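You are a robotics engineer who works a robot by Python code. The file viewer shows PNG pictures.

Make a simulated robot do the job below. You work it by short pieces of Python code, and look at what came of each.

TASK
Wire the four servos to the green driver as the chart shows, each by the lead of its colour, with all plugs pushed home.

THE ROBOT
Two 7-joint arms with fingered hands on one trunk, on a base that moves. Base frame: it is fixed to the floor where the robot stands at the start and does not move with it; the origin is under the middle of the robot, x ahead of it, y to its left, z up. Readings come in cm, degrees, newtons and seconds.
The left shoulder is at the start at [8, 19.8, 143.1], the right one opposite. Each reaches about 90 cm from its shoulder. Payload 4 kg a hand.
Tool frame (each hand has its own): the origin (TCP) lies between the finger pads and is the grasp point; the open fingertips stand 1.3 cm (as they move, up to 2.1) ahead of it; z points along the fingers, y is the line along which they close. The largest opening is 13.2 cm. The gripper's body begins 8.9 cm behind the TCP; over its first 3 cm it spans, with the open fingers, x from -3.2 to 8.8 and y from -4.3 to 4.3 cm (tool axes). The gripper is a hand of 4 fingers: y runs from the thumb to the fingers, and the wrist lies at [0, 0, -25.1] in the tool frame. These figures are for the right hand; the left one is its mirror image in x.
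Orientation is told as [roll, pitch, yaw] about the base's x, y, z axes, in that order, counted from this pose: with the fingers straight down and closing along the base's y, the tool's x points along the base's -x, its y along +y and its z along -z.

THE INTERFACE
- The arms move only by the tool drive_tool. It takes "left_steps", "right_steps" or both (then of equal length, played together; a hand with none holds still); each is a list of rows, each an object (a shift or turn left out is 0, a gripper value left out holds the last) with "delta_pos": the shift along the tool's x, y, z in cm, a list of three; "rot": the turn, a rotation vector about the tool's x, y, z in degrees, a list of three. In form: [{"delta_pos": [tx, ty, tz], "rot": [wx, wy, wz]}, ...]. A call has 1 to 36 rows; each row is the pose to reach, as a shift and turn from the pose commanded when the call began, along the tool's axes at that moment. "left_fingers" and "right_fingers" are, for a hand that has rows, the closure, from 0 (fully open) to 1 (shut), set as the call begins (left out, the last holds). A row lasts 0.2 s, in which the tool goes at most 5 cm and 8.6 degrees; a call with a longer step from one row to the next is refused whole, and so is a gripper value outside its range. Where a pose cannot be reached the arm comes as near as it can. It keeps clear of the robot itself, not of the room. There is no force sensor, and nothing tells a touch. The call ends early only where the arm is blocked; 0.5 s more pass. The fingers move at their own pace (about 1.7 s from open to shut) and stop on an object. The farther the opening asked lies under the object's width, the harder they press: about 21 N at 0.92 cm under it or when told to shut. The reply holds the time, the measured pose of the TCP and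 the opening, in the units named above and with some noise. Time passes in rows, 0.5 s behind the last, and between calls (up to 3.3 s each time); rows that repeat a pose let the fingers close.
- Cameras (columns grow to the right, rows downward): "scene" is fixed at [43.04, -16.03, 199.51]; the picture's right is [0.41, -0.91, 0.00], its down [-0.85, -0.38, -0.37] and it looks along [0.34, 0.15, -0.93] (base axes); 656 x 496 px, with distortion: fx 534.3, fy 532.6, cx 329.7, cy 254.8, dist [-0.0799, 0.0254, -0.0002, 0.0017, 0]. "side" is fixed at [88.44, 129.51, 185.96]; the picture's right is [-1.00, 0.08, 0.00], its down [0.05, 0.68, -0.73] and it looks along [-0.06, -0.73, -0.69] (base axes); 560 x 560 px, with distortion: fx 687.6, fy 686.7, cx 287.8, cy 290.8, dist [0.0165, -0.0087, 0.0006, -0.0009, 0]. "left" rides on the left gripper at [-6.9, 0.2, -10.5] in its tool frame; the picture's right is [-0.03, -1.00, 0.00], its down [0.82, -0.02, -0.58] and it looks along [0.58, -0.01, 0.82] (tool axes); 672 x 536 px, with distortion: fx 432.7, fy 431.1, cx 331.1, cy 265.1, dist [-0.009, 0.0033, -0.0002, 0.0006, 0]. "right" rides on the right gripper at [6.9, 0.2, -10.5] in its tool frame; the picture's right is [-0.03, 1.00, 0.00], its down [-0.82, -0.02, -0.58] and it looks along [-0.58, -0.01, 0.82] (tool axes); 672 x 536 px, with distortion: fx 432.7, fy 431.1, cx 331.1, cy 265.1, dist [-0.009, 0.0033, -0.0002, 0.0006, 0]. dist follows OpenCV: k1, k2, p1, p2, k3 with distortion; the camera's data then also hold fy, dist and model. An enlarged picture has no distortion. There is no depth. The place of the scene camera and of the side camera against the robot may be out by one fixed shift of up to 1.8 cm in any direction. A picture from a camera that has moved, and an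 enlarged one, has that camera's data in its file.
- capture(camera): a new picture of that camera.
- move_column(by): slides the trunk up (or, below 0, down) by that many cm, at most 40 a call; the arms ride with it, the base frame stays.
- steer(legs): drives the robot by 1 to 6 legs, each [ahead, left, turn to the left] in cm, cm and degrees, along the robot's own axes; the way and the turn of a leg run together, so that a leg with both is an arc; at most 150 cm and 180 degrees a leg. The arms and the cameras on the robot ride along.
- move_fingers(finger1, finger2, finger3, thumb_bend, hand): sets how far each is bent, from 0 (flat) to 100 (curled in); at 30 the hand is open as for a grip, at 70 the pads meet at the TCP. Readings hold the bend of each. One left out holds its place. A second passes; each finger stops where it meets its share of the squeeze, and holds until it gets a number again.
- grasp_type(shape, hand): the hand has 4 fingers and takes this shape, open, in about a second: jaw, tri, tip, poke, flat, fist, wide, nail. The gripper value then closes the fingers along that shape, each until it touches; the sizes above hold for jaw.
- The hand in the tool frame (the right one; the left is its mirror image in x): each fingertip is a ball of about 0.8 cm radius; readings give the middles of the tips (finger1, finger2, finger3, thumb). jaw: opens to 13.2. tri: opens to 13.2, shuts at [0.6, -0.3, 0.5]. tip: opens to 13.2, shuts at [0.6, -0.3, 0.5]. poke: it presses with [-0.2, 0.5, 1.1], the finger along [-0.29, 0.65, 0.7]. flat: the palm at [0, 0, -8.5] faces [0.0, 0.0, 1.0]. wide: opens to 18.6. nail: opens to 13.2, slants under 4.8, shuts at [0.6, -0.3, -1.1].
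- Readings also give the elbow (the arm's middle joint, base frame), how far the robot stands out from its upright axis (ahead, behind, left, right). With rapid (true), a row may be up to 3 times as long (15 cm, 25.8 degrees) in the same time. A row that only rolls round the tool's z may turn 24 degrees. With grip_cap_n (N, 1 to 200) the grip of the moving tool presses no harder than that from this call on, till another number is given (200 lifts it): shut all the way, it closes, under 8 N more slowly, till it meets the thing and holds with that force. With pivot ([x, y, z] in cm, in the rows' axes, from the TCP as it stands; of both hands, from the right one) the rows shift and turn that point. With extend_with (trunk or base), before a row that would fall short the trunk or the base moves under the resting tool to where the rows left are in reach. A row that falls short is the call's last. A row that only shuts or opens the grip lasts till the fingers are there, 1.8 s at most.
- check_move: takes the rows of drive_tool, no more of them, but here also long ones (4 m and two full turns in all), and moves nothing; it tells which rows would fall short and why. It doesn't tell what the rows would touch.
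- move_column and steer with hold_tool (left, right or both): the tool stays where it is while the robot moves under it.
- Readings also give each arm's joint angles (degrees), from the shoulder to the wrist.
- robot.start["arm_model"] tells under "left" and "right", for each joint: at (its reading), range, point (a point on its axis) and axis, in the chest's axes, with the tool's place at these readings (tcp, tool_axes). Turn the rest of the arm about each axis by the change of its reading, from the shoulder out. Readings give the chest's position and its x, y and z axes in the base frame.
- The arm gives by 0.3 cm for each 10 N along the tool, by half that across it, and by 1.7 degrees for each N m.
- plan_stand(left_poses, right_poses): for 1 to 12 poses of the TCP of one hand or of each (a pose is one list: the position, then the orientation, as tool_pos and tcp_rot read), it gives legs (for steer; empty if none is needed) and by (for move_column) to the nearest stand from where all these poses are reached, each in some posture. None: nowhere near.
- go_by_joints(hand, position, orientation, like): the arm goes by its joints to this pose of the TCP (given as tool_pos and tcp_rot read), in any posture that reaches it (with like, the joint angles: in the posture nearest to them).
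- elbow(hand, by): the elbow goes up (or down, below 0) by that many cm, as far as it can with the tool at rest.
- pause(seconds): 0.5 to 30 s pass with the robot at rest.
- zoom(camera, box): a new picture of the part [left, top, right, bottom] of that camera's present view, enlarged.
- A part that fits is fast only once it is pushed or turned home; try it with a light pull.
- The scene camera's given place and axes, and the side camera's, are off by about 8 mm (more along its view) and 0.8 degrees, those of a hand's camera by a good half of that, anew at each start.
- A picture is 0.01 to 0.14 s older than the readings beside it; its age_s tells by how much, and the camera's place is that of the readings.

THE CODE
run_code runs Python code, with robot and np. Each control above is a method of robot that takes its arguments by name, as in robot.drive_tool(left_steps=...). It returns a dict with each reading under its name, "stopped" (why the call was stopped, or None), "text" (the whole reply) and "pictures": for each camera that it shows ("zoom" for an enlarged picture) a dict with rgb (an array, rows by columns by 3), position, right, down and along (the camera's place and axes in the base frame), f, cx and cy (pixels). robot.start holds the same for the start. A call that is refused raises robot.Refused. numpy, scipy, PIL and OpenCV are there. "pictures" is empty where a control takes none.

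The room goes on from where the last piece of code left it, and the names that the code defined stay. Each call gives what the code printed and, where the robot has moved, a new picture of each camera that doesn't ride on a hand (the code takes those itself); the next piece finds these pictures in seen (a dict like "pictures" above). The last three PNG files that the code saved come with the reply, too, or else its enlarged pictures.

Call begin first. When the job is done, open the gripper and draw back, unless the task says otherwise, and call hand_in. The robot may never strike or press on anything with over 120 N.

Request:
begin()

```text
The code runs in /workdir/runs/start0.
time: 0.0
left_tool_pos: [43.78, 13.92, 104.88]
left_tcp_rot: [0.0, 0.1, 0.0]
left_opening: 13.15
left_shape: jaw
left_bend: [30.0, 30.0, 30.0, 30.0]
left_fingertips: [[-1.74, 7.43, 0.53], [1.79, 7.38, 0.57], [1.8, -7.38, 0.54], [-1.85, -7.39, 0.52]]
left_joint angles: [-9.4, -26.8, 74.8, 69.1, 109.4, 160.0, -151.2]
left_elbow: [15.29, 18.31, 119.39]
right_tool_pos: [37.23, -26.86, 101.77]
right_tcp_rot: [0.0, 0.1, 0.1]
right_opening: 13.19
right_shape: jaw
right_bend: [30.0, 30.0, 30.0, 30.0]
right_fingertips: [[1.86, 7.38, 0.53], [-1.79, 7.38, 0.55], [-1.8, -7.4, 0.41], [1.79, -7.44, 0.51]]
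right_joint angles: [13.7, -41.2, 71.8, 83.3, 117.4, 150.9, 13.8]
right_elbow: [8.77, -19.79, 118.03]
trunk travel left (down, up): [-84.0, 0.0]
robot x, y, heading: [-0.32, -0.14, -0.2]
stands out: [53.3, 27.5, 27.5, 35.1]
chest position: [0.15, 0.05, 142.99]
chest axes: [[1.0, 0.0, -0.0013], [0.0, 1.0, 0.0002], [0.0013, -0.0002, 1.0]]
at 0 s; pictures: scene, side
```

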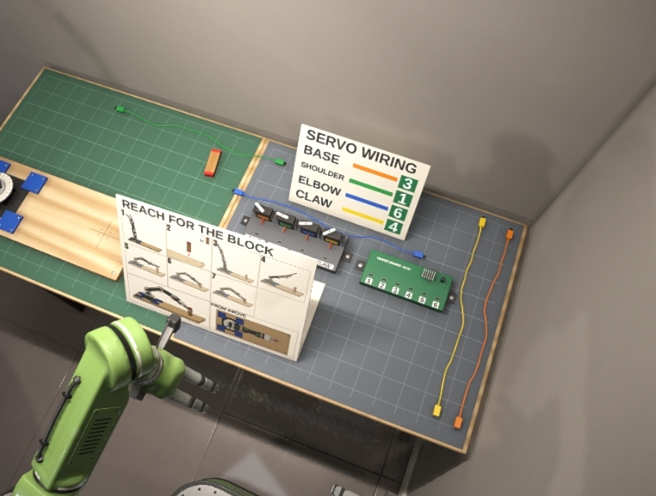

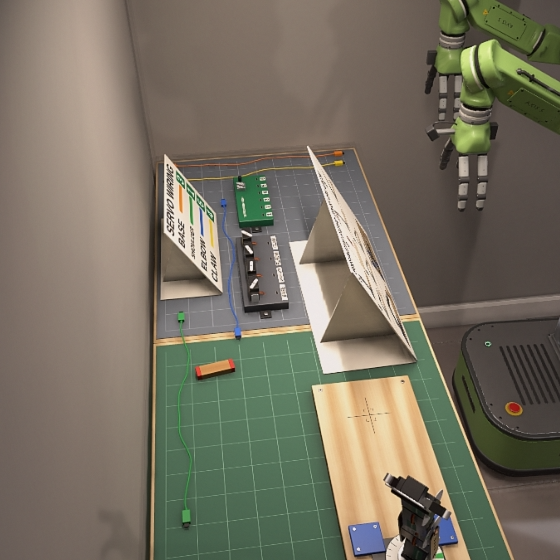

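```python
from PIL import Image
import os
def save(p,name):
    Image.fromarray(p['rgb']).save(name)
r=robot.zoom(camera='scene',box=[230,170,370,290]); save(r['pictures']['zoom'],'a.png')
r=robot.zoom(camera='scene',box=[340,220,470,330]); save(r['pictures']['zoom'],'b.png')
r=robot.zoom(camera='side',box=[200,160,340,340]); save(r['pictures']['zoom'],'c.png')
print({k:v for k,v in r['pictures']['zoom'].items() if k!='rgb'}, r['pictures']['zoom']['rgb'].shape)
print(robot.start.keys()); print(robot.start['arm_model'])
print({k:v for k,v in robot.start['pictures']['scene'].items() if k!='rgb'})
```

```text
{'position': array([ 88.44, 129.51, 185.96]), 'right': array([-0.9971,  0.0758,  0.    ]), 'down': array([ 0.052 ,  0.6838, -0.7279]), 'along': array([-0.0552, -0.7258, -0.6857]), 'f': 2136.5, 'cx': 335.0, 'cy': 406.9, 'age_s': 0.05} (560, 560, 3)
dict_keys(['stopped', 'text', 'time', 'left_tool_pos', 'left_tcp_rot', 'left_opening', 'left_shape', 'left_bend', 'left_fingertips', 'left_joint angles', 'left_elbow', 'right_tool_pos', 'right_tcp_rot', 'right_opening', 'right_shape', 'right_bend', 'right_fingertips', 'right_joint angles', 'right_elbow', 'trunk travel left (down, up)', 'robot x, y, heading', 'stands out', 'chest position', 'chest axes', 'pictures', 'arm_model'])
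{'left': {'at': [-9.42, -26.83, 74.81, 69.07, 109.42, 159.99, -151.16], 'range': [[-107.0, 107.0], [-66.0, 124.0], [-26.0, 95.0], [2.0, 147.0], [-164.0, 164.0], [-164.0, 164.0], [-172.0, 172.0]], 'point': [[7.8, 19.79, 10.02], [7.81, 19.79, 0.02], [0.36, 21.02, -14.98], [15.05, 18.58, -23.52], [25.25, 16.89, -22.28], [43.46, 13.87, -12.82], [43.48, 13.87, -19.82]], 'axis': [[-0.0013, 0.0002, 1.0], [-0.1637, -0.9865, 0.0], [-0.1637, -0.9865, 0.0], [-0.1637, -0.9865, 0.0], [-0.878, 0.1457, -0.4559], [-0.7593, 0.4179, 0.4988], [-0.0017, 0.0002, 1.0]], 'slides': [False, False, False, False, False, False, False], 'tcp': [43.51, 13.86, -37.95], 'tool_axes': [[-1.0, 0.0001, -0.0016], [0.0001, 1.0, -0.0002], [0.0017, -0.0002, -1.0]]}, 'right': {'at': [13.66, -41.18, 71.78, 83.32, 117.42, 150.9, 13.76], 'range': [[-107.0, 107.0], [-66.0, 124.0], [-26.0, 95.0], [2.0, 147.0], [-164.0, 164.0], [-164.0, 164.0], [-172.0, 172.0]], 'point': [[7.8, -19.72, 10.03], [7.81, -19.72, 0.03], [-2.92, -17.11, -12.63], [8.42, -19.87, -25.23], [18.51, -22.32, -24.55], [36.93, -26.79, -16.12], [36.95, -26.8, -23.12]], 'axis': [[0.0013, -0.0002, -1.0], [-0.2361, -0.9717, -0.0001], [-0.2361, -0.9717, -0.0001], [-0.2361, -0.9717, -0.0001], [0.8877, -0.2157, 0.4067], [0.8419, 0.2058, -0.4988], [0.0017, -0.0004, -1.0]], 'slides': [False, False, False, False, False, False, False], 'tcp': [36.98, -26.8, -41.25], 'tool_axes': [[-1.0, -0.0001, -0.0017], [-0.0001, 1.0, -0.0004], [0.0017, -0.0004, -1.0]]}}
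{'position': array([ 43.04, -16.03, 199.51]), 'right': array([ 0.4112, -0.9116,  0.    ]), 'down': array([-0.8472, -0.3822, -0.369 ]), 'along': array([ 0.3364,  0.1517, -0.9294]), 'f': 534.3, 'cx': 329.7, 'cy': 254.8, 'fy': 532.6, 'dist': array([-0.0799,  0.0254, -0.0002,  0.0017,  0.    ]), 'model': 'radial', 'age_s': 0.039}
at 0 s; pictures: a.png, b.png, c.png
```

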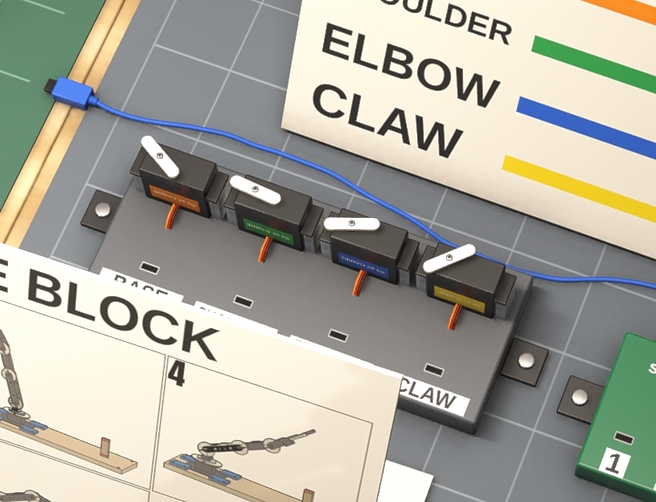

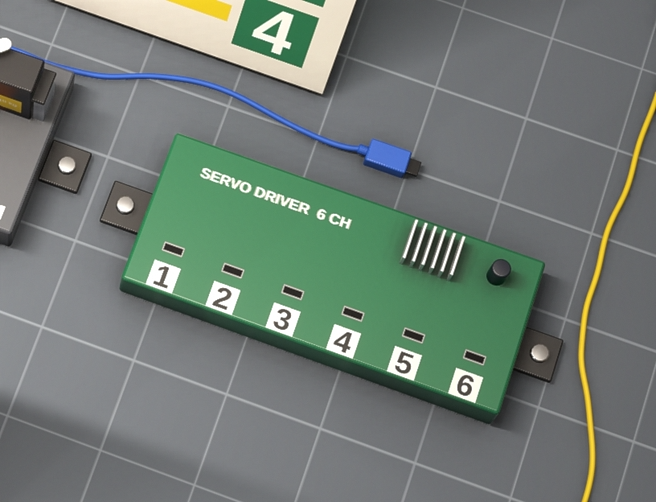

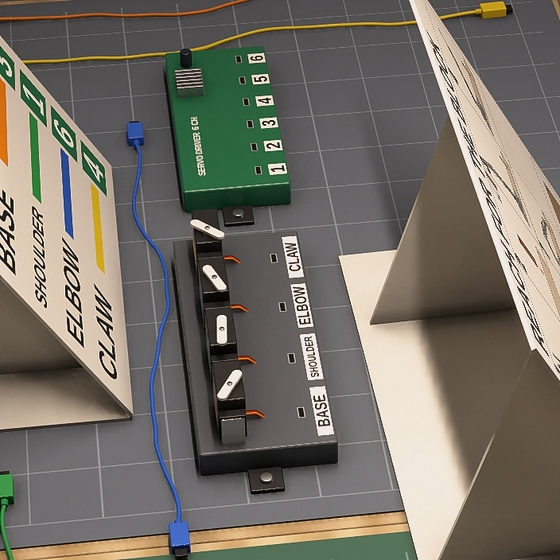

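```python
r=robot.zoom(camera='scene',box=[280,110,440,250]); save(r['pictures']['zoom'],'a.png')
r=robot.zoom(camera='scene',box=[420,380,490,440]); save(r['pictures']['zoom'],'b.png')
r=robot.zoom(camera='scene',box=[460,200,530,260]); save(r['pictures']['zoom'],'c.png')
```

```text
at 0 s; pictures: a.png, b.png, c.png
```

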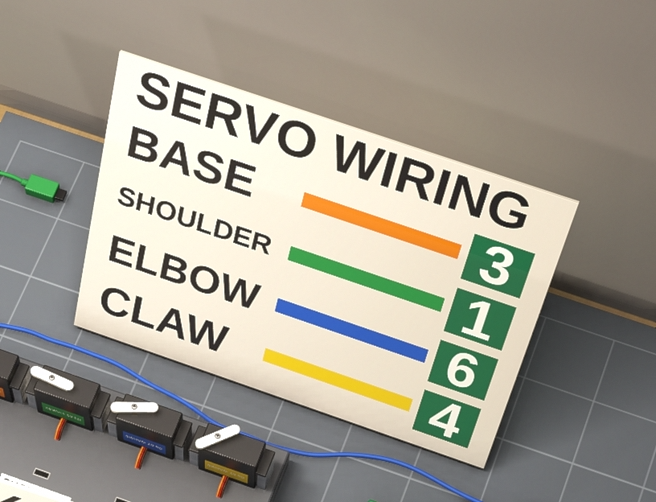

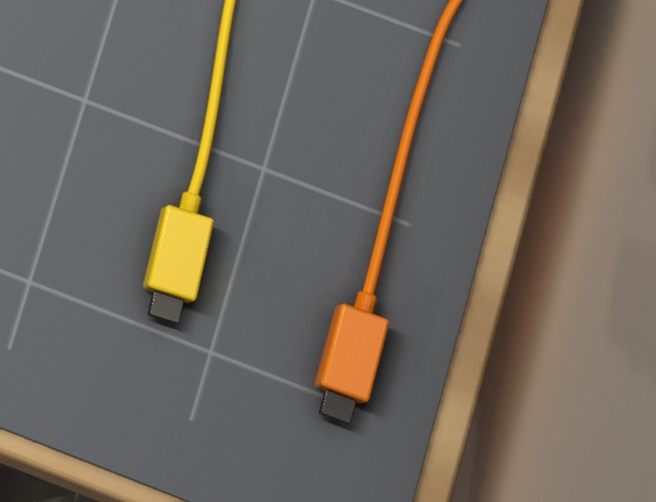

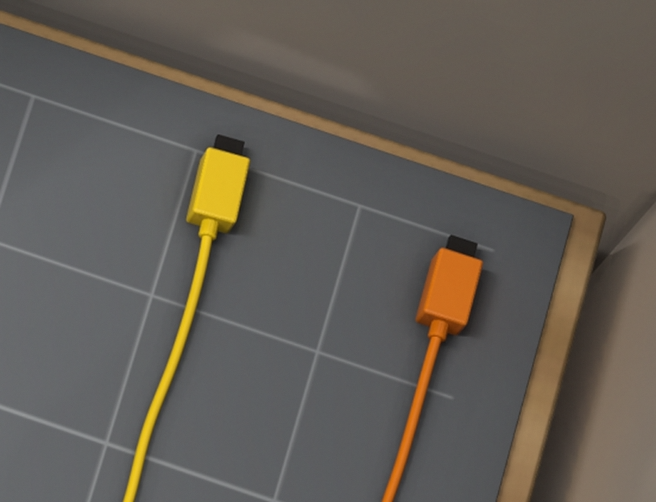

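```python
import cv2
from scipy.spatial.transform import Rotation as Rot
np.set_printoptions(precision=2,suppress=True,linewidth=150)
def ray(p,u,v):
    fx=p['f'];fy=p.get('fy',fx)
    if 'dist' in p and p['dist'] is not None:
        K=np.array([[fx,0,p['cx']],[0,fy,p['cy']],[0,0,1]])
        x,y=cv2.undistortPoints(np.array([[[u,v]]],float),K,np.array(p['dist'],float))[0,0]
    else: x=(u-p['cx'])/fx;y=(v-p['cy'])/fy
    d=np.array(p['along'])+x*np.array(p['right'])+y*np.array(p['down'])
    return np.array(p['position'],float),d/np.linalg.norm(d)
def proj(p,X):
    d=np.array(X,float)-p['position']
    x=d@p['right']/(d@p['along']);y=d@p['down']/(d@p['along'])
    if 'dist' in p and p['dist'] is not None:
        k1,k2,p1,p2,k3=p['dist'];r2=x*x+y*y;g=1+k1*r2+k2*r2*r2+k3*r2**3
        x,y=x*g+2*p1*x*y+p2*(r2+2*x*x),y*g+p1*(r2+2*y*y)+2*p2*x*y
    return np.array([p['cx']+p['f']*x,p['cy']+p.get('fy',p['f'])*y])
def tri(*obs):
    A=np.zeros((3,3));b=np.zeros(3);R=[ray(*o) for o in obs]
    for o,d in R:
        M=np.eye(3)-np.outer(d,d);A+=M;b+=M@o
    X=np.linalg.solve(A,b)
    return X,np.array([np.linalg.norm(np.cross(X-o,d)) for o,d in R])
def onz(p,u,v,z):
    o,d=ray(p,u,v);return o+d*(z-o[2])/d[2]
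S=robot.start['pictures']['scene'];D=robot.start['pictures']['side']
pts={'green1':((120,109),(186,518)),'green2':((279,161),(181,317)),'blue1':((238,192),(238,333)),'blue2':((418,254),(224,202)),
'yel near':((437,410),(338,163)),'or near':((458,422),(337,153)),'card topL':((116,195),(370,279)),'card topR':((315,255),(307,146)),
'chart topL':((302,125),(164,245)),'chart topR':((431,165),(165,155)),'s1':((374.5,270),(267.5,214.5)),'s6':((436.5,294),(261.5,179)),'base':((266,231),(277,292)),'claw':((329,254),(268.5,243))}
for k,(a,b) in pts.items(): print(k,*tri((S,*a),(D,*b)))
save(S,'s.png');Image.fromarray(D['rgb']).resize((1120,1120),Image.BICUBIC).save('d.png');Image.fromarray(S['rgb']).resize((1312,992),Image.BICUBIC).save('s.png')
```

```text
green1 [100.74  72.28  82.43] [0.11 0.11]
green2 [103.51  25.63  81.98] [0.29 0.29]
blue1 [91.49 31.08 81.75] [0.18 0.18]
blue2 [ 94.17 -15.76  81.53] [0.38 0.38]
yel near [ 62.32 -32.58  80.8 ] [0.22 0.22]
or near [ 61.87 -37.63  80.82] [0.13 0.13]
card topL [ 69.28  43.37 106.93] [1.54 1.54]
card topR [ 74.85   1.5  107.58] [0.3 0.3]
chart topL [105.89  19.71  97.29] [0.7 0.7]
chart topR [106.93 -10.96  99.27] [0.56 0.56]
s1 [84.37 -7.73 83.47] [1.43 1.43]
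s6 [ 84.91 -22.85  83.72] [1.22 1.22]
base [83.53 19.75 82.65] [1.12 1.12]
claw [84.3   3.4  83.18] [0.94 0.94]
at 0 s; pictures: d.png, s.png
```

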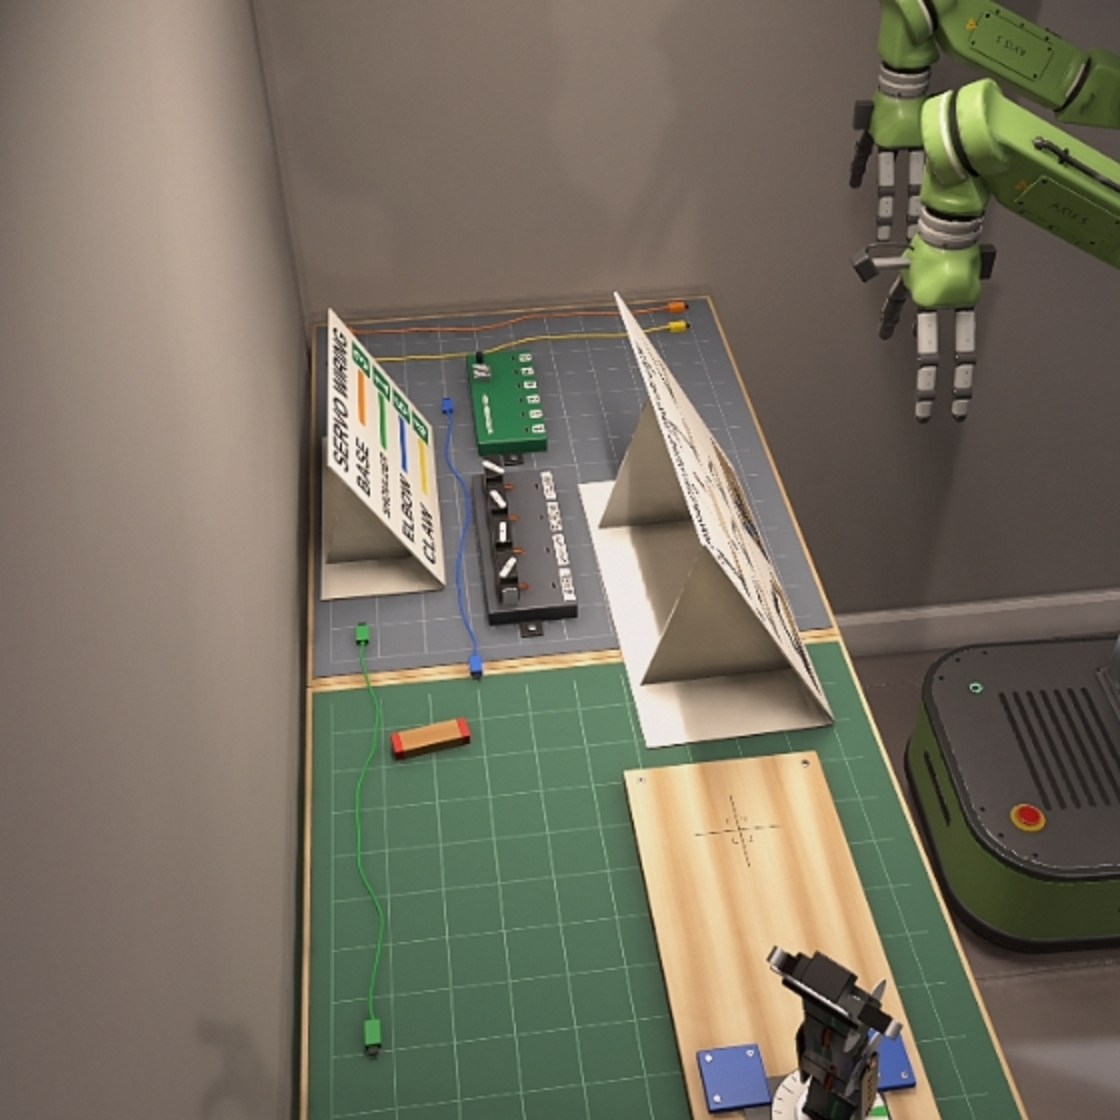

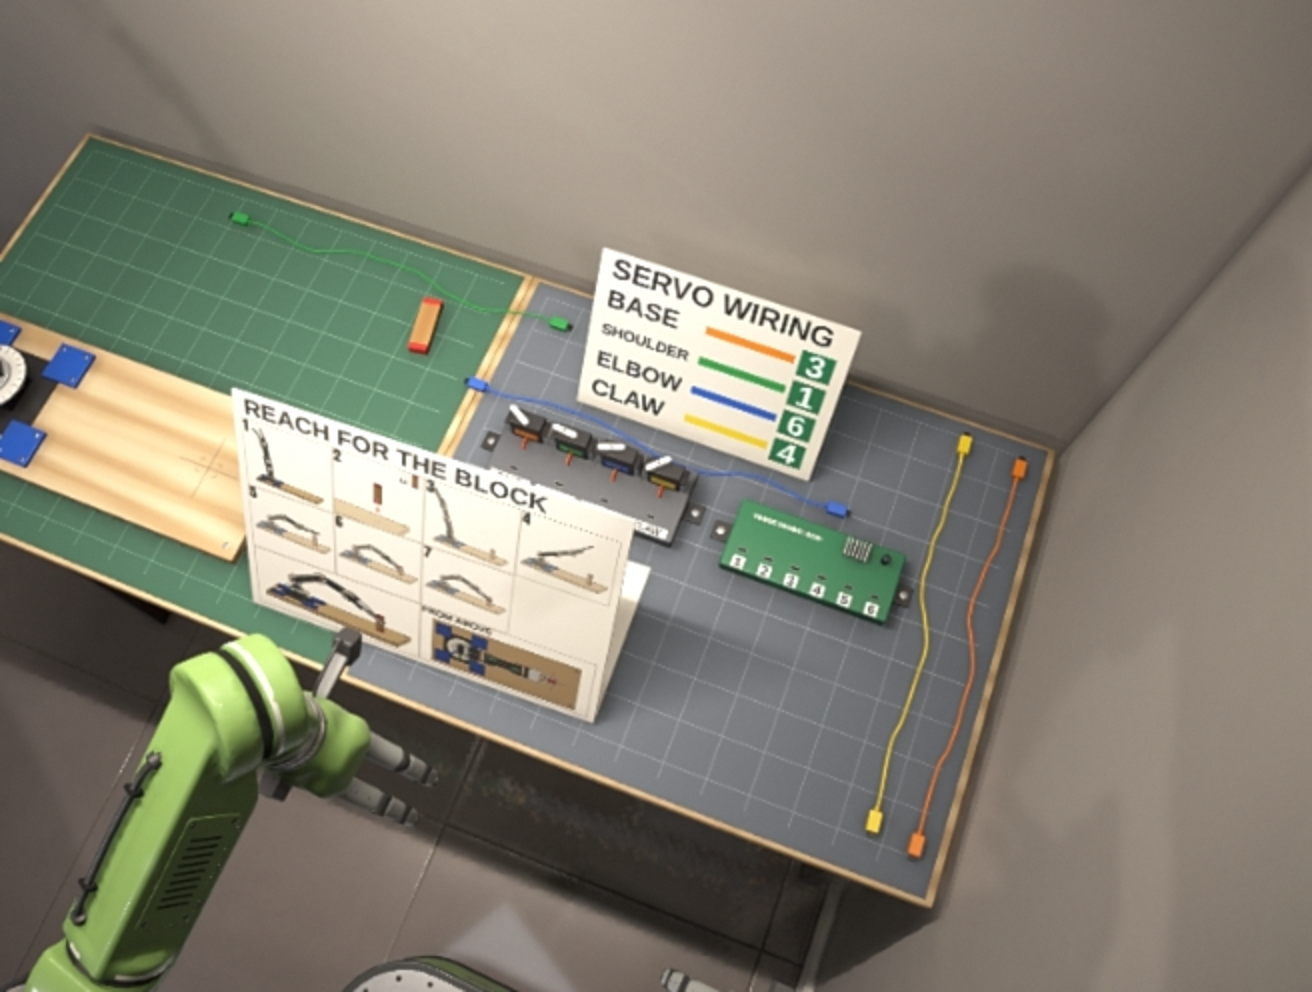

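```python
for n,(u,v) in {'tab FR':(932,905),'tab BR':(1056,452),'tab BL':(90,133),'seam back':(527,276),'seam front':(340,678),'card FL':(253,602),'card FR':(595,722),'card base BR':(650,568),'chart FL':(578,400),'chart FR':(810,480)}.items(): print(n,onz(S,u/2,v/2,80.6))
for n,(u,v) in {'card base BL':(648,746),'card FL':(832,722),'card BR':(580,484),'chart FL':(444,587),'chart BL':(321,599),'tab FR':(710,296),'seam back':(308,688),'seam front':(838,636)}.items(): print(n,onz(D,u/2,v/2,80.6))
print('wall floor',onz(D,430,318,0),onz(D,550,308,0))
print('cardTL',tri((S,116,195),(D,352,272)),tri((S,116,195),(D,350,270)))
r=robot.grasp_type(shape='nail',hand='left');print(r['text'])
r=robot.grasp_type(shape='tip',hand='right');print(r['text'])
r=robot.zoom(camera='side',box=[400,20,560,220]); save(r['pictures']['zoom'],'a.png')
save(robot.capture(camera='left')['pictures']['left'],'b.png')
save(robot.capture(camera='right')['pictures']['right'],'c.png')
```

```text
tab FR [ 56.78 -41.41  80.6 ]
tab BR [113.22 -38.11  80.6 ]
tab BL [105.75 102.72  80.6 ]
seam back [109.21  32.99  80.6 ]
seam front [52.28 28.01 80.6 ]
card FL [55.81 42.03 80.6 ]
card FR [59.86 -0.57 80.6 ]
card base BR [78.89  1.35 80.6 ]
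chart FL [95.38 18.74 80.6 ]
chart FR [ 97.11 -11.66  80.6 ]
card base BL [74.61 42.26 80.6 ]
card FL [55.76 40.54 80.6 ]
card BR [78.12  0.85 80.6 ]
chart FL [94.62 17.75 80.6 ]
chart BL [108.13  18.65  80.6 ]
tab FR [ 56.21 -40.16  80.6 ]
seam back [108.69  31.87  80.6 ]
seam front [52.55 28.61 80.6 ]
wall floor [ 20.95 -48.27   0.  ] [-26.14 -50.12   0.  ]
cardTL (array([ 70.7 ,  42.61, 107.48]), array([0.09, 0.09])) (array([ 70.83,  42.42, 107.71]), array([0.3, 0.3]))
time: 0.9
left_tool_pos: [43.76, 13.94, 104.92]
left_tcp_rot: [0.0, 0.1, 0.0]
left_opening: 13.15
left_shape: nail
left_bend: [30.0, 30.0, 30.0, 30.0]
left_fingertips: [[-1.74, 7.43, 0.53], [1.79, 7.38, 0.57], [1.8, -7.38, 0.54], [-1.85, -7.39, 0.52]]
left_joint angles: [-9.4, -26.9, 75.1, 68.9, 109.3, 160.1, -151.3]
left_elbow: [14.92, 18.67, 119.63]
right_tool_pos: [37.2, -26.84, 101.81]
right_tcp_rot: [0.0, 0.2, 0.1]
right_opening: 13.19
right_shape: jaw
right_bend: [30.0, 30.0, 30.0, 30.0]
right_fingertips: [[1.86, 7.38, 0.53], [-1.79, 7.38, 0.55], [-1.8, -7.4, 0.41], [1.79, -7.44, 0.51]]
right_joint angles: [13.6, -41.3, 72.0, 83.2, 117.3, 151.1, 13.7]
right_elbow: [8.77, -19.79, 118.03]
trunk travel left (down, up): [-84.0, 0.0]
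robot x, y, heading: [-0.32, -0.14, -0.2]
stands out: [53.2, 27.5, 27.5, 35.1]
chest position: [0.15, 0.05, 142.99]
chest axes: [[1.0, 0.0, -0.0013], [0.0, 1.0, 0.0002], [0.0013, -0.0002, 1.0]]
time: 1.8
left_tool_pos: [43.76, 13.94, 104.92]
left_tcp_rot: [0.0, 0.1, 0.0]
left_opening: 13.15
left_shape: nail
left_bend: [30.0, 30.0, 30.0, 30.0]
left_fingertips: [[-1.74, 7.43, 0.53], [1.79, 7.38, 0.57], [1.8, -7.38, 0.54], [-1.85, -7.39, 0.52]]
left_joint angles: [-9.4, -26.9, 75.1, 68.9, 109.3, 160.1, -151.3]
left_elbow: [14.92, 18.67, 119.63]
right_tool_pos: [37.2, -26.84, 101.82]
right_tcp_rot: [0.0, 0.2, 0.1]
right_opening: 13.19
right_shape: tip
right_bend: [30.0, 30.0, 30.0, 30.0]
right_fingertips: [[1.86, 7.38, 0.53], [-1.79, 7.38, 0.55], [-1.8, -7.4, 0.41], [1.79, -7.44, 0.51]]
right_joint angles: [13.6, -41.3, 72.0, 83.2, 117.3, 151.1, 13.7]
right_elbow: [8.77, -19.79, 118.03]
trunk travel left (down, up): [-84.0, 0.0]
robot x, y, heading: [-0.32, -0.14, -0.2]
stands out: [53.2, 27.5, 27.5, 35.1]
chest position: [0.15, 0.05, 142.99]
chest axes: [[1.0, 0.0, -0.0013], [0.0, 1.0, 0.0002], [0.0013, -0.0002, 1.0]]
at 2 s; pictures: scene, side, a.png, b.png, c.png
```

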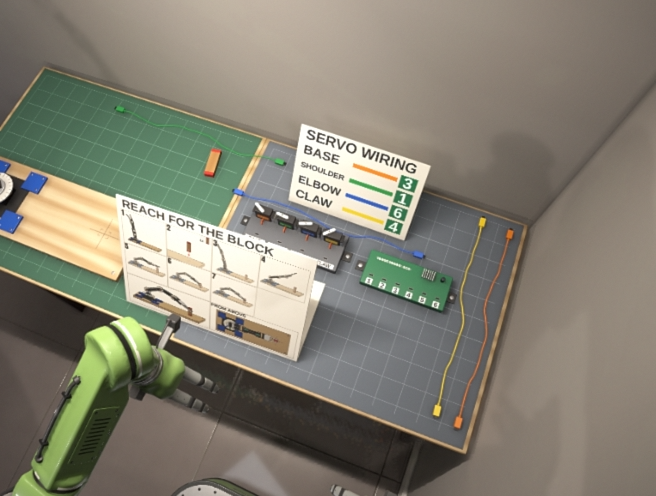

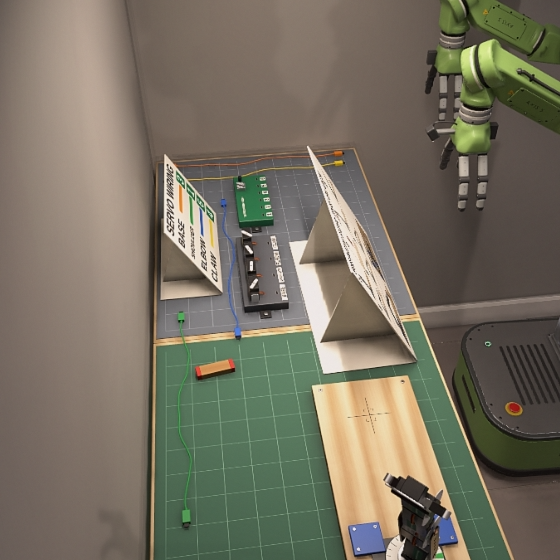

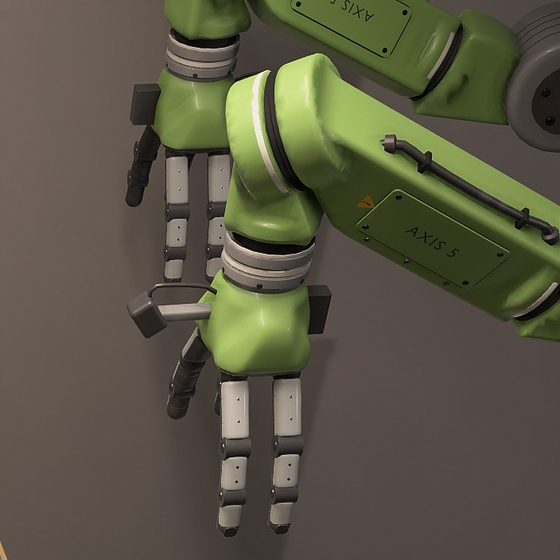

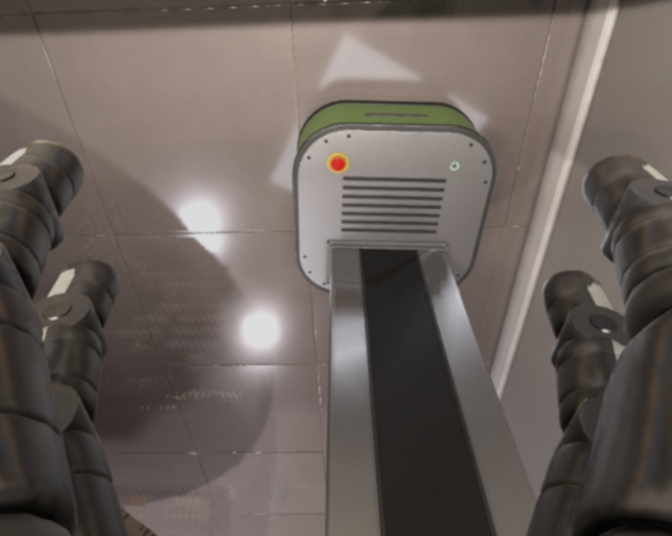

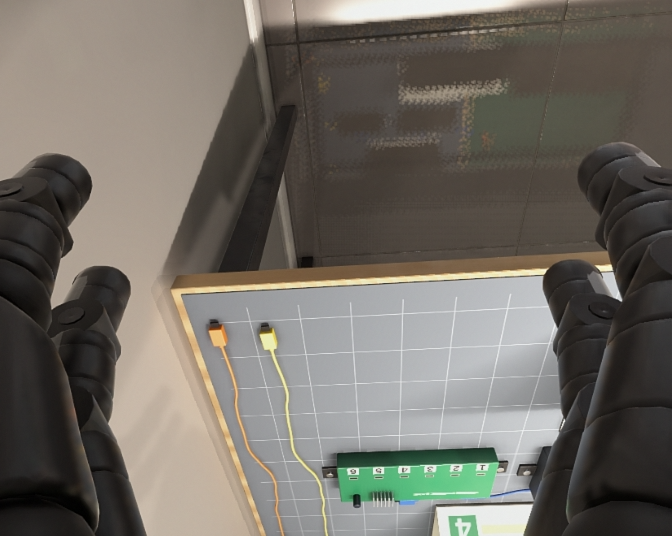

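```python
Z=[{'delta_pos':[0,0,0],'rot':[0,0,0]}]
tips={}
for c in [0.5,0.65,0.75,0.8,0.85,0.9,1.0]:
    r=robot.drive_tool(left_steps=Z,right_steps=Z,left_fingers=c,right_fingers=c)
    print(c,'nail',r['left_opening'],r['left_fingertips'],r['left_bend'])
    print(c,'tip ',r['right_opening'],r['right_fingertips'],r['right_bend'])
    if c==0.85:
        save(robot.capture(camera='left')['pictures']['left'],'b.png')
        save(robot.capture(camera='right')['pictures']['right'],'c.png')
        r=robot.zoom(camera='side',box=[400,60,560,220]); save(r['pictures']['zoom'],'a.png')
```

```text
0.5 nail 6.61 [[-1.83, 4.11, 0.09], [1.83, 4.12, 0.1], [1.8, -4.05, 0.09], [-1.79, -4.12, 0.07]] [51.0, 51.0, 51.0, 44.0]
0.5 tip  6.56 [[1.67, 4.1, 0.49], [-1.78, 4.08, 0.49], [-1.72, -4.12, 0.46], [1.77, -4.12, 0.38]] [50.0, 50.0, 50.0, 50.0]
0.65 nail 4.75 [[-1.83, 3.13, -1.13], [1.8, 3.09, -1.0], [1.77, -3.11, -1.07], [-1.8, -3.16, -1.1]] [60.0, 60.0, 60.0, 43.0]
0.65 tip  4.46 [[1.77, 3.01, 0.49], [-1.78, 3.01, 0.42], [-1.76, -3.0, 0.47], [1.79, -3.09, 0.46]] [56.0, 56.0, 56.0, 56.0]
0.75 nail 3.17 [[-1.78, 2.3, -1.04], [1.81, 2.3, -1.16], [1.77, -2.29, -1.09], [-1.84, -2.36, -1.11]] [66.0, 66.0, 66.0, 49.0]
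0.75 tip  3.19 [[1.83, 2.46, 0.46], [-1.81, 2.38, 0.44], [-1.84, -2.33, 0.53], [1.81, -2.53, 0.59]] [60.0, 60.0, 60.0, 60.0]
0.8 nail 2.52 [[-1.78, 1.89, -1.17], [1.79, 1.89, -1.21], [1.84, -1.86, -1.22], [-1.81, -1.96, -1.1]] [69.0, 69.0, 69.0, 52.0]
0.8 tip  2.63 [[1.79, 2.21, 0.47], [-1.76, 2.14, 0.52], [-1.84, -2.04, 0.51], [1.8, -2.07, 0.51]] [62.0, 62.0, 62.0, 62.0]
0.85 nail 1.84 [[-1.79, 1.59, -1.25], [1.78, 1.58, -1.16], [1.82, -1.62, -1.19], [-1.81, -1.72, -1.12]] [71.0, 71.0, 71.0, 54.0]
0.85 tip  1.94 [[1.85, 1.72, 0.56], [-1.84, 1.7, 0.47], [-1.76, -1.7, 0.49], [1.81, -1.77, 0.52]] [64.0, 64.0, 64.0, 64.0]
0.9 nail 1.24 [[-1.79, 1.43, -1.13], [1.79, 1.44, -1.13], [1.77, -1.42, -1.03], [-1.78, -1.53, -1.0]] [72.0, 72.0, 72.0, 56.0]
0.9 tip  1.26 [[1.82, 1.43, 0.62], [-1.78, 1.33, 0.48], [-1.8, -1.41, 0.49], [1.8, -1.37, 0.52]] [66.0, 66.0, 66.0, 66.0]
1.0 nail 0.01 [[-1.82, 0.5, -1.1], [1.82, 0.53, -1.13], [1.8, -0.58, -1.1], [-1.79, -0.59, -1.21]] [76.0, 76.0, 76.0, 86.0]
1.0 tip  0.0 [[1.78, 0.58, 0.54], [-1.84, 0.54, 0.43], [-1.82, -0.58, 0.44], [1.74, -0.55, 0.59]] [70.0, 71.0, 71.0, 70.0]
at 12 s; pictures: scene, side, b.png, c.png, a.png
```

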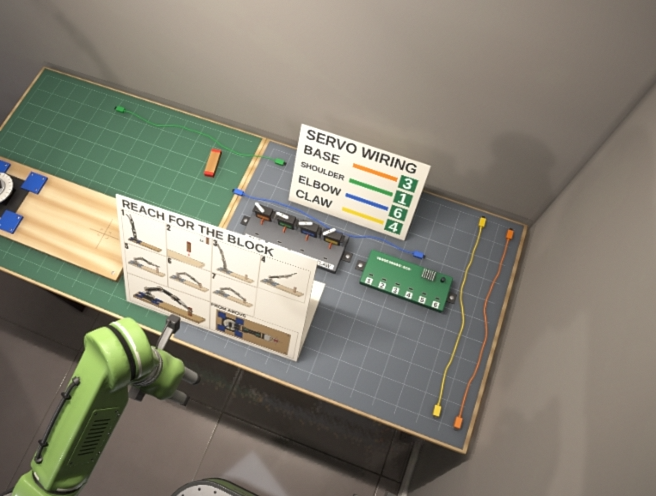

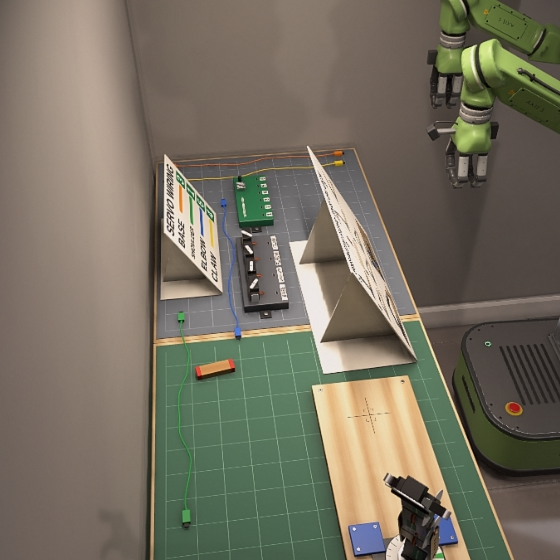

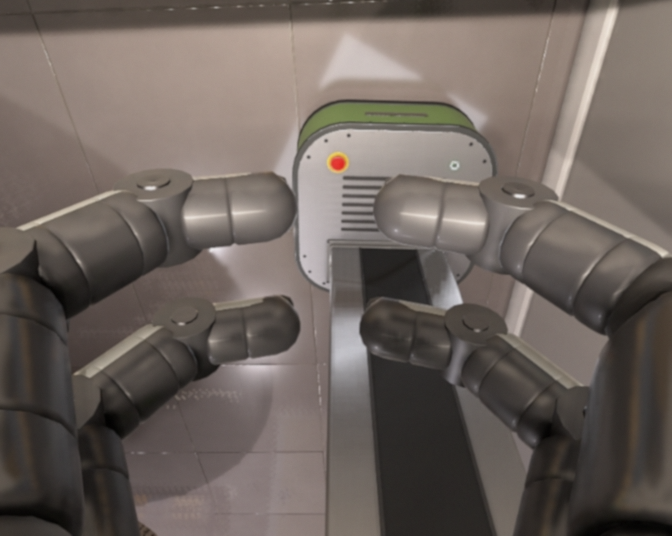

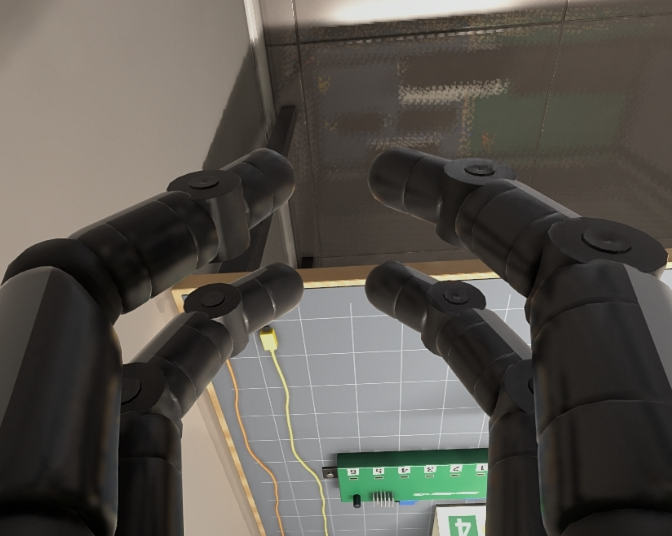

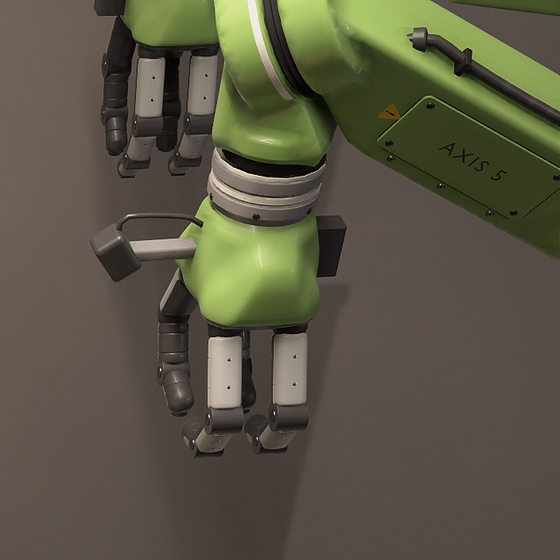

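```python
R0=np.diag([-1.,1,-1])
def rpy2R(rpy): return Rot.from_euler('xyz',rpy,degrees=True).as_matrix()@R0
def R2rpy(R): return Rot.from_matrix(R@R0.T).as_euler('xyz',degrees=True)
st={'r':robot.pause(seconds=0.5)}
def upd(r):
    st['r']=r
    if r.get('stopped'): print('STOPPED',r['stopped'])
    return r
def meas(h):
    r=st['r'];return np.array(r[h+'_tool_pos'],float),rpy2R(r[h+'_tcp_rot'])
cmd={h:meas(h) for h in ['left','right']}
def rows_to(h,P,R,step=3.0,astep=6.0,n=None,via=None):
    p0,Ra=cmd[h];P=np.array(P,float)
    rv=Rot.from_matrix(Ra.T@R).as_rotvec(degrees=True);d=Ra.T@(P-p0)
    if n is None: n=max(1,int(np.ceil(max(np.linalg.norm(d)/step,np.linalg.norm(rv)/astep))))
    return [{'delta_pos':(d*(i+1)/n).tolist(),'rot':(rv*(i+1)/n).tolist()} for i in range(n)]
def move(h,P=None,R=None,step=3.0,astep=6.0,f=None,cap=None,hold=0,quiet=False):
    if P is None:P=cmd[h][0]
    if R is None:R=cmd[h][1]
    P=np.array(P,float)
    rows=rows_to(h,P,R,step,astep)
    if len(rows)+hold>36:
        p0,Ra=cmd[h];Rm=Ra@Rot.from_rotvec(Rot.from_matrix(Ra.T@R).as_rotvec()/2).as_matrix()
        r=move(h,(p0+P)/2,Rm,step,astep,f,cap,0,True)
        if r.get('stopped'): return r
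        return move(h,P,R,step,astep,None,None,hold,quiet)
    rows+= [rows[-1]]*hold
    kw={h+'_steps':rows}
    if f is not None: kw[h+'_fingers']=f
    if cap is not None: kw['grip_cap_n']=cap
    r=upd(robot.drive_tool(**kw))
    m=meas(h);e=m[0]-P;ea=np.degrees(Rot.from_matrix(m[1].T@R).magnitude())
    if r.get('stopped') or np.linalg.norm(e)>1.0 or ea>3:
        print('OFF',e,ea,r['text'][:400]);cmd[h]=m
    else: cmd[h]=(P,R)
    if not quiet: print(h,m[0],r[h+'_tcp_rot'],'err',e,round(ea,2),'open',r[h+'_opening'],'q',r[h+'_joint angles'])
    return r
AM=robot.start['arm_model']
def fk(h,q,chest=None):
    m=AM[h];R=np.eye(3);t=np.zeros(3);pts=[];axs=[]
    for i in range(7):
        p=R@np.array(m['point'][i])+t;a=R@np.array(m['axis'][i]);a/=np.linalg.norm(a)
        pts.append(p);axs.append(a)
        Ri=Rot.from_rotvec(a*np.radians(q[i]-m['at'][i])).as_matrix()
        R=Ri@R;t=Ri@(t-p)+p
    tcp=R@np.array(m['tcp'])+t;TR=R@np.array(m['tool_axes']).T
    if chest is None: chest=(np.array(st['r']['chest position']),np.array(st['r']['chest axes']).T)
    c,C=chest
    return np.array([C@p+c for p in pts]),C@tcp+c,C@TR,np.array([C@a for a in axs])
for h in ['left','right']:
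    p0,Ra=cmd[h]
    move(h,p0+[-4,0,12],rpy2R([0,0,0]),f=0.6)
    print(fk(h,st['r'][h+'_joint angles'])[:2])
print(st['r']['text'])
```

```text
OFF [ 2.47  0.04 -7.29] 0.0 time: 13.3
left_tool_pos: [42.07, 13.88, 109.68]
left_tcp_rot: [0.0, 0.0, 0.0]
left_opening: 5.19
left_shape: nail
left_bend: [57.0, 57.0, 57.0, 40.0]
left_fingertips: [[-1.89, 3.4, -0.83], [1.82, 3.36, -0.7], [1.85, -3.41, -0.68], [-1.76, -3.54, -0.78]]
left_joint angles: [-9.8, -37.5, 94.3, 61.3, 105.9, 163.8, -154.3]
left_elbow: [13.6, 18.57, 123.81]
left hand out of reach, approached as far as
left [ 42.07  13.88 109.68] [0.0, 0.0, 0.0] err [ 2.47  0.04 -7.29] 0.0 open 5.19 q [-9.8, -37.5, 94.3, 61.3, 105.9, 163.8, -154.3]
(array([[  7.99,  19.81, 153.21],
       [  7.98,  19.81, 143.21],
       [ -2.09,  21.54, 129.89],
       [ 13.69,  18.81, 123.7 ],
       [ 23.85,  17.06, 125.11],
       [ 41.89,  13.95, 134.88],
       [ 41.9 ,  13.95, 127.88]]), array([ 41.91,  13.93, 109.75]))
STOPPED stopped in row 1 (right hand): the arm was blocked (arm near the robot's body); the commanded pose is now the measured one
OFF [  4.02   0.12 -12.07] 0.1 time: 14.2
left_tool_pos: [42.11, 13.9, 109.89]
left_tcp_rot: [0.0, -0.1, 0.0]
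left_opening: 5.22
left_shape: nail
left_bend: [57.0, 56.0, 56.0, 40.0]
left_fingertips: [[-1.89, 3.4, -0.83], [1.82, 3.36, -0.7], [1.85, -3.41, -0.68], [-1.86, -3.38, -0.81]]
left_joint angles: [-9.8, -37.9, 95.2, 61.0, 105.4, 164.3, -154.7]
left_elbow: [13.77, 19.25, 123.69]
right_tool_pos: [37.08, -26.73, 101.71]
rig
right [ 37.08 -26.73 101.71] [0.0, 0.1, 0.0] err [  4.02   0.12 -12.07] 0.1 open 3.42 q [13.6, -40.7, 70.4, 84.8, 116.0, 152.6, 12.4]
(array([[  7.94, -19.7 , 153.1 ],
       [  7.94, -19.7 , 143.1 ],
       [ -2.7 , -17.12, 130.36],
       [  8.43, -19.82, 117.56],
       [ 18.52, -22.26, 118.33],
       [ 36.87, -26.69, 126.93],
       [ 36.87, -26.7 , 119.93]]), array([ 36.85, -26.68, 101.8 ]))
time: 14.2
left_tool_pos: [42.11, 13.9, 109.89]
left_tcp_rot: [0.0, -0.1, 0.0]
left_opening: 5.22
left_shape: nail
left_bend: [57.0, 56.0, 56.0, 40.0]
left_fingertips: [[-1.89, 3.4, -0.83], [1.82, 3.36, -0.7], [1.85, -3.41, -0.68], [-1.86, -3.38, -0.81]]
left_joint angles: [-9.8, -37.9, 95.2, 61.0, 105.4, 164.3, -154.7]
left_elbow: [13.77, 19.25, 123.69]
right_tool_pos: [37.08, -26.73, 101.71]
right_tcp_rot: [0.0, 0.1, 0.0]
right_opening: 3.42
right_shape: tip
right_bend: [60.0, 60.0, 60.0, 60.0]
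right_fingertips: [[1.78, 2.49, 0.44], [-1.84, 2.49, 0.52], [-1.82, -2.49, 0.54], [1.83, -2.56, 0.58]]
right_joint angles: [13.6, -40.7, 70.4, 84.8, 116.0, 152.6, 12.4]
right_elbow: [8.54, -19.75, 117.76]
right hand out of reach, approached as far as the arm can: row 1 (row 1: the arm would meet the robot's body; short by 0.8 cm and 0.0 degrees)
right joints allow a turn about the tool's z of: [170.0, 0.0]
trunk travel left (down, up): [-83.9, 0.1]
robot x, y, heading: [-0.32, -0.14, -0.2]
stands out: [51.5, 27.5, 27.6, 33.3]
chest position: [0.13, 0.02, 143.08]
chest axes: [[1.0, 0.0, -0.0012], [0.0, 1.0, 0.0002], [0.0012, -0.0002, 1.0]]
stopped in row 1 (right hand): the arm was blocked (arm near the robot's body); the commanded pose is now the measured one
at 14 s; pictures: scene, side
```

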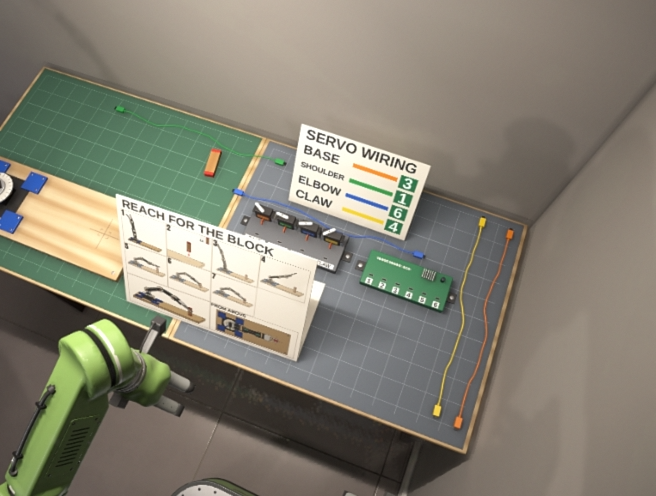

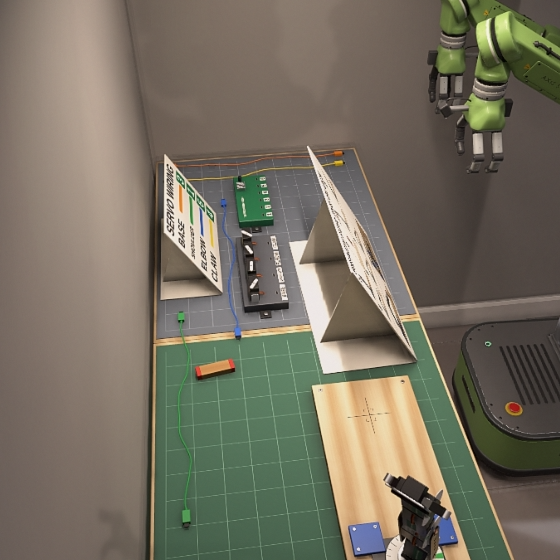

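```python
import time
from scipy.optimize import least_squares
def rotm(a,t):
    K=np.array([[0,-a[2],a[1]],[a[2],0,-a[0]],[-a[1],a[0],0]]);return np.eye(3)+np.sin(t)*K+(1-np.cos(t))*K@K
_A={h:(np.array(AM[h]['point']),np.array(AM[h]['axis'])/np.linalg.norm(AM[h]['axis'],axis=1)[:,None],np.array(AM[h]['at']),np.array(AM[h]['tcp']),np.array(AM[h]['tool_axes']).T,np.array(AM[h]['range'])) for h in ['left','right']}
def chest_at(x,y,th=0,z=143.0): return (np.array([x,y,z]),rotm([0,0,1],np.radians(th)))
def fk(h,q,chest=None):
    P,A,at,tcp,TA,_=_A[h];R=np.eye(3);t=np.zeros(3);pts=[];axs=[]
    for i in range(7):
        p=R@P[i]+t;a=R@A[i];pts.append(p);axs.append(a)
        Ri=rotm(a,np.radians(q[i]-at[i]));R=Ri@R;t=Ri@(t-p)+p
    if chest is None: chest=(np.array(st['r']['chest position']),np.array(st['r']['chest axes']).T)
    c,C=chest
    return np.array(pts)@C.T+c,C@(R@tcp+t)+c,C@R@TA,np.array(axs)@C.T
def ik(h,P,R,q0,chest=None,w_elb=0.0,wq=0.002):
    rg=_A[h][5];q0=np.clip(np.array(q0,float),rg[:,0]+1.1,rg[:,1]-1.1)
    def f(q):
        pts,t,TR,ax=fk(h,q,chest)
        return np.r_[t-P,20*Rot.from_matrix(TR.T@R).as_rotvec(),wq*(q-q0),w_elb*(160-pts[3][2])]
    s=least_squares(f,q0,bounds=(rg[:,0]+1,rg[:,1]-1))
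    return s.x,np.linalg.norm(s.fun[:6])
ql=st['r']['left_joint angles']
for r_ in [30,35,40,45,50,54,58,62]:
  for z in [82,86,95,105,112,118]:
    P=np.array([7.8+r_,19.8,z]);q,e=ik('left',P,rpy2R([0,0,0]),ql,chest_at(0,0),w_elb=0.01,wq=0.0005)
    pts,t,TR,ax=fk('left',q,chest_at(0,0))
    print(r_,z,'e%.2f'%e,q.round(0),'elbow',pts[3][[0,2]].round(0),'slope %.0f'%np.degrees(np.arcsin(ax[4][2])))
```

```text
30 82 e0.00 [   0.  -44.   94.   15.  158.   78. -112.] elbow [ 11. 123.] slope 24
30 86 e0.00 [   0.  -50.   94.   30.  154.   89. -116.] elbow [  9. 123.] slope 15
30 95 e0.00 [   0.  -56.   94.   54.  143.  113. -127.] elbow [  7. 123.] slope -2
30 105 e0.00 [   0.  -53.   94.   70.  123.  144. -147.] elbow [  8. 123.] slope -21
30 112 e1.96 [   0.  -53.   94.   82.  107.  163. -163.] elbow [  8. 123.] slope -32
30 118 e5.24 [   0.  -57.   94.   94.  107.  163. -163.] elbow [  7. 123.] slope -41
35 82 e0.00 [   0.  -27.   89.    3.  158.   77. -112.] elbow [ 17. 123.] slope 25
35 86 e0.00 [   0.  -34.   94.   12.  155.   86. -115.] elbow [ 15. 124.] slope 18
35 95 e0.00 [   0.  -42.   94.   39.  144.  111. -126.] elbow [ 12. 123.] slope -1
35 105 e0.00 [   0.  -40.   94.   55.  125.  142. -145.] elbow [ 13. 123.] slope -20
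35 112 e1.52 [   0.  -37.   94.   65.  107.  163. -163.] elbow [ 14. 123.] slope -31
35 118 e5.00 [   0.  -41.   94.   76.  107.  163. -163.] elbow [ 13. 123.] slope -40
40 82 e0.00 [   0.  -12.   75.    3.  158.   79. -112.] elbow [ 21. 122.] slope 23
40 86 e0.00 [   0.  -17.   85.    3.  155.   85. -115.] elbow [ 20. 124.] slope 18
40 95 e0.00 [   0.  -26.   94.   19.  146.  106. -124.] elbow [ 17. 125.] slope 2
40 105 e0.00 [   0.  -26.   94.   38.  130.  135. -140.] elbow [ 17. 125.] slope -16
40 112 e0.03 [   0.  -20.   94.   44.  107.  163. -163.] elbow [ 19. 126.] slope -28
40 118 e3.76 [   0.  -21.   94.   52.  107.  163. -163.] elbow [ 19. 126.] slope -35
45 82 e0.00 [   0.    5.   59.    3.  157.   80. -113.] elbow [ 26. 122.] slope 23
45 86 e0.00 [   0.   -0.   70.    3.  155.   86. -115.] elbow [ 25. 124.] slope 17
45 95 e0.00 [   0.   -7.   88.    3.  149.  101. -121.] elbow [ 23. 127.] slope 6
45 105 e0.00 [   0.   -9.   94.   15.  137.  124. -133.] elbow [ 22. 128.] slope -10
45 112 e0.00 [   0.   -6.   94.   23.  122.  145. -148.] elbow [ 23. 129.] slope -21
45 118 e0.75 [   0.    1.   94.   23.  107.  163. -163.] elbow [ 25. 131.] slope -28
50 82 e0.00 [   0.   26.   36.    3.  158.   77. -112.] elbow [ 32. 123.] slope 25
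50 86 e0.00 [   0.   18.   50.    3.  155.   85. -115.] elbow [ 30. 124.] slope 19
50 95 e0.00 [   0.   10.   70.    3.  149.  100. -121.] elbow [ 28. 127.] slope 7
50 105 e0.00 [   0.    9.   83.    3.  140.  118. -130.] elbow [ 27. 131.] slope -6
50 112 e0.00 [   0.   13.   88.    3.  132.  131. -138.] elbow [ 27. 133.] slope -14
50 118 e0.00 [   0.   18.   89.    3.  123.  144. -147.] elbow [ 28. 136.] slope -21
54 82 e0.11 [   0.   57.  -12.   17.  160.   73. -110.] elbow [ 36. 125.] slope 28
54 86 e0.00 [   0.   38.   27.    3.  157.   80. -113.] elbow [ 35. 126.] slope 22
54 95 e0.00 [   0.   25.   54.    3.  150.   98. -120.] elbow [ 32. 128.] slope 8
54 105 e0.00 [   0.   23.   68.    3.  142.  115. -128.] elbow [ 31. 132.] slope -4
54 112 e0.00 [   0.   26.   73.    3.  134.  128. -136.] elbow [ 31. 134.] slope -12
54 118 e0.00 [   0.   31.   74.    3.  126.  140. -144.] elbow [ 32. 137.] slope -19
58 82 e2.44 [   0.   57.  -12.   19.  161.   69. -109.] elbow [ 36. 125.] slope 26
58 86 e1.01 [   0.   61.  -12.   19.  158.   77. -112.] elbow [ 37. 127.] slope 23
58 95 e0.00 [   0.   45.   30.    3.  152.   93. -118.] elbow [ 37. 130.] slope 12
58 105 e0.00 [   0.   39.   50.    3.  144.  111. -126.] elbow [ 35. 133.] slope -1
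58 112 e0.00 [   0.   41.   55.    3.  137.  123. -133.] elbow [ 35. 136.] slope -9
58 118 e0.00 [   0.   46.   57.    3.  131.  134. -139.] elbow [ 35. 138.] slope -16
62 82 e4.87 [   0.   58.  -12.   19.  162.   65. -108.] elbow [ 37. 125.] slope 25
62 86 e3.43 [   0.   61.  -12.   19.  160.   72. -110.] elbow [ 38. 127.] slope 22
62 95 e0.91 [   0.   69.  -12.   19.  154.   88. -116.] elbow [ 40. 131.] slope 14
62 105 e0.00 [   0.   62.   21.    3.  148.  103. -122.] elbow [ 40. 136.] slope 5
62 112 e0.00 [   0.   60.   31.    3.  142.  115. -128.] elbow [ 39. 139.] slope -4
62 118 e0.00 [   0.   64.   33.    3.  136.  125. -134.] elbow [ 39. 141.] slope -10
at 14 s; pictures: none, as the robot has not moved
```

```python
def chk(h,P,R):
    rows=rows_to(h,P,R)
    if len(rows)>36: rows=rows_to(h,P,R,n=36)
    r=robot.check_move(**{h+'_steps':rows});print(r['text'][:600])
cmd={h:meas(h) for h in ['left','right']}
move('left',[52,19,110],rpy2R([0,0,0]))
move('left',[54,20,115],rpy2R([0,0,0]))
move('right',[50,-20,102],rpy2R([0,0,0]))
def cap(c,name=None):
    p=robot.capture(camera=c)['pictures'][c]
    if name: save(p,name)
    return p
def zoom(c,box,name=None):
    p=robot.zoom(camera=c,box=[int(round(b)) for b in box])['pictures']['zoom']
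    if name: save(p,name)
    return p
cap('right','b.png')
zoom('scene',[0,230,260,430],'a.png')
zoom('side',[330,0,560,230],'c.png');
```

```text
left [ 51.85  19.   110.01] [0.0, 0.1, 0.1] err [-0.15  0.    0.01] 0.14 open 5.22 q [-1.0, -9.0, 83.1, 40.9, 114.9, 153.9, -154.1]
left [ 53.98  19.93 114.9 ] [0.0, 0.0, 0.1] err [-0.02 -0.07 -0.1 ] 0.1 open 5.22 q [0.3, 0.0, 88.6, 28.0, 110.8, 158.6, -159.5]
right [ 49.96 -20.09 101.9 ] [-0.1, 0.2, 0.0] err [-0.04 -0.09 -0.1 ] 0.22 open 5.26 q [0.4, -9.7, 59.0, 63.9, 118.8, 149.2, 28.4]
at 18 s; pictures: scene, side, b.png, a.png, c.png
```

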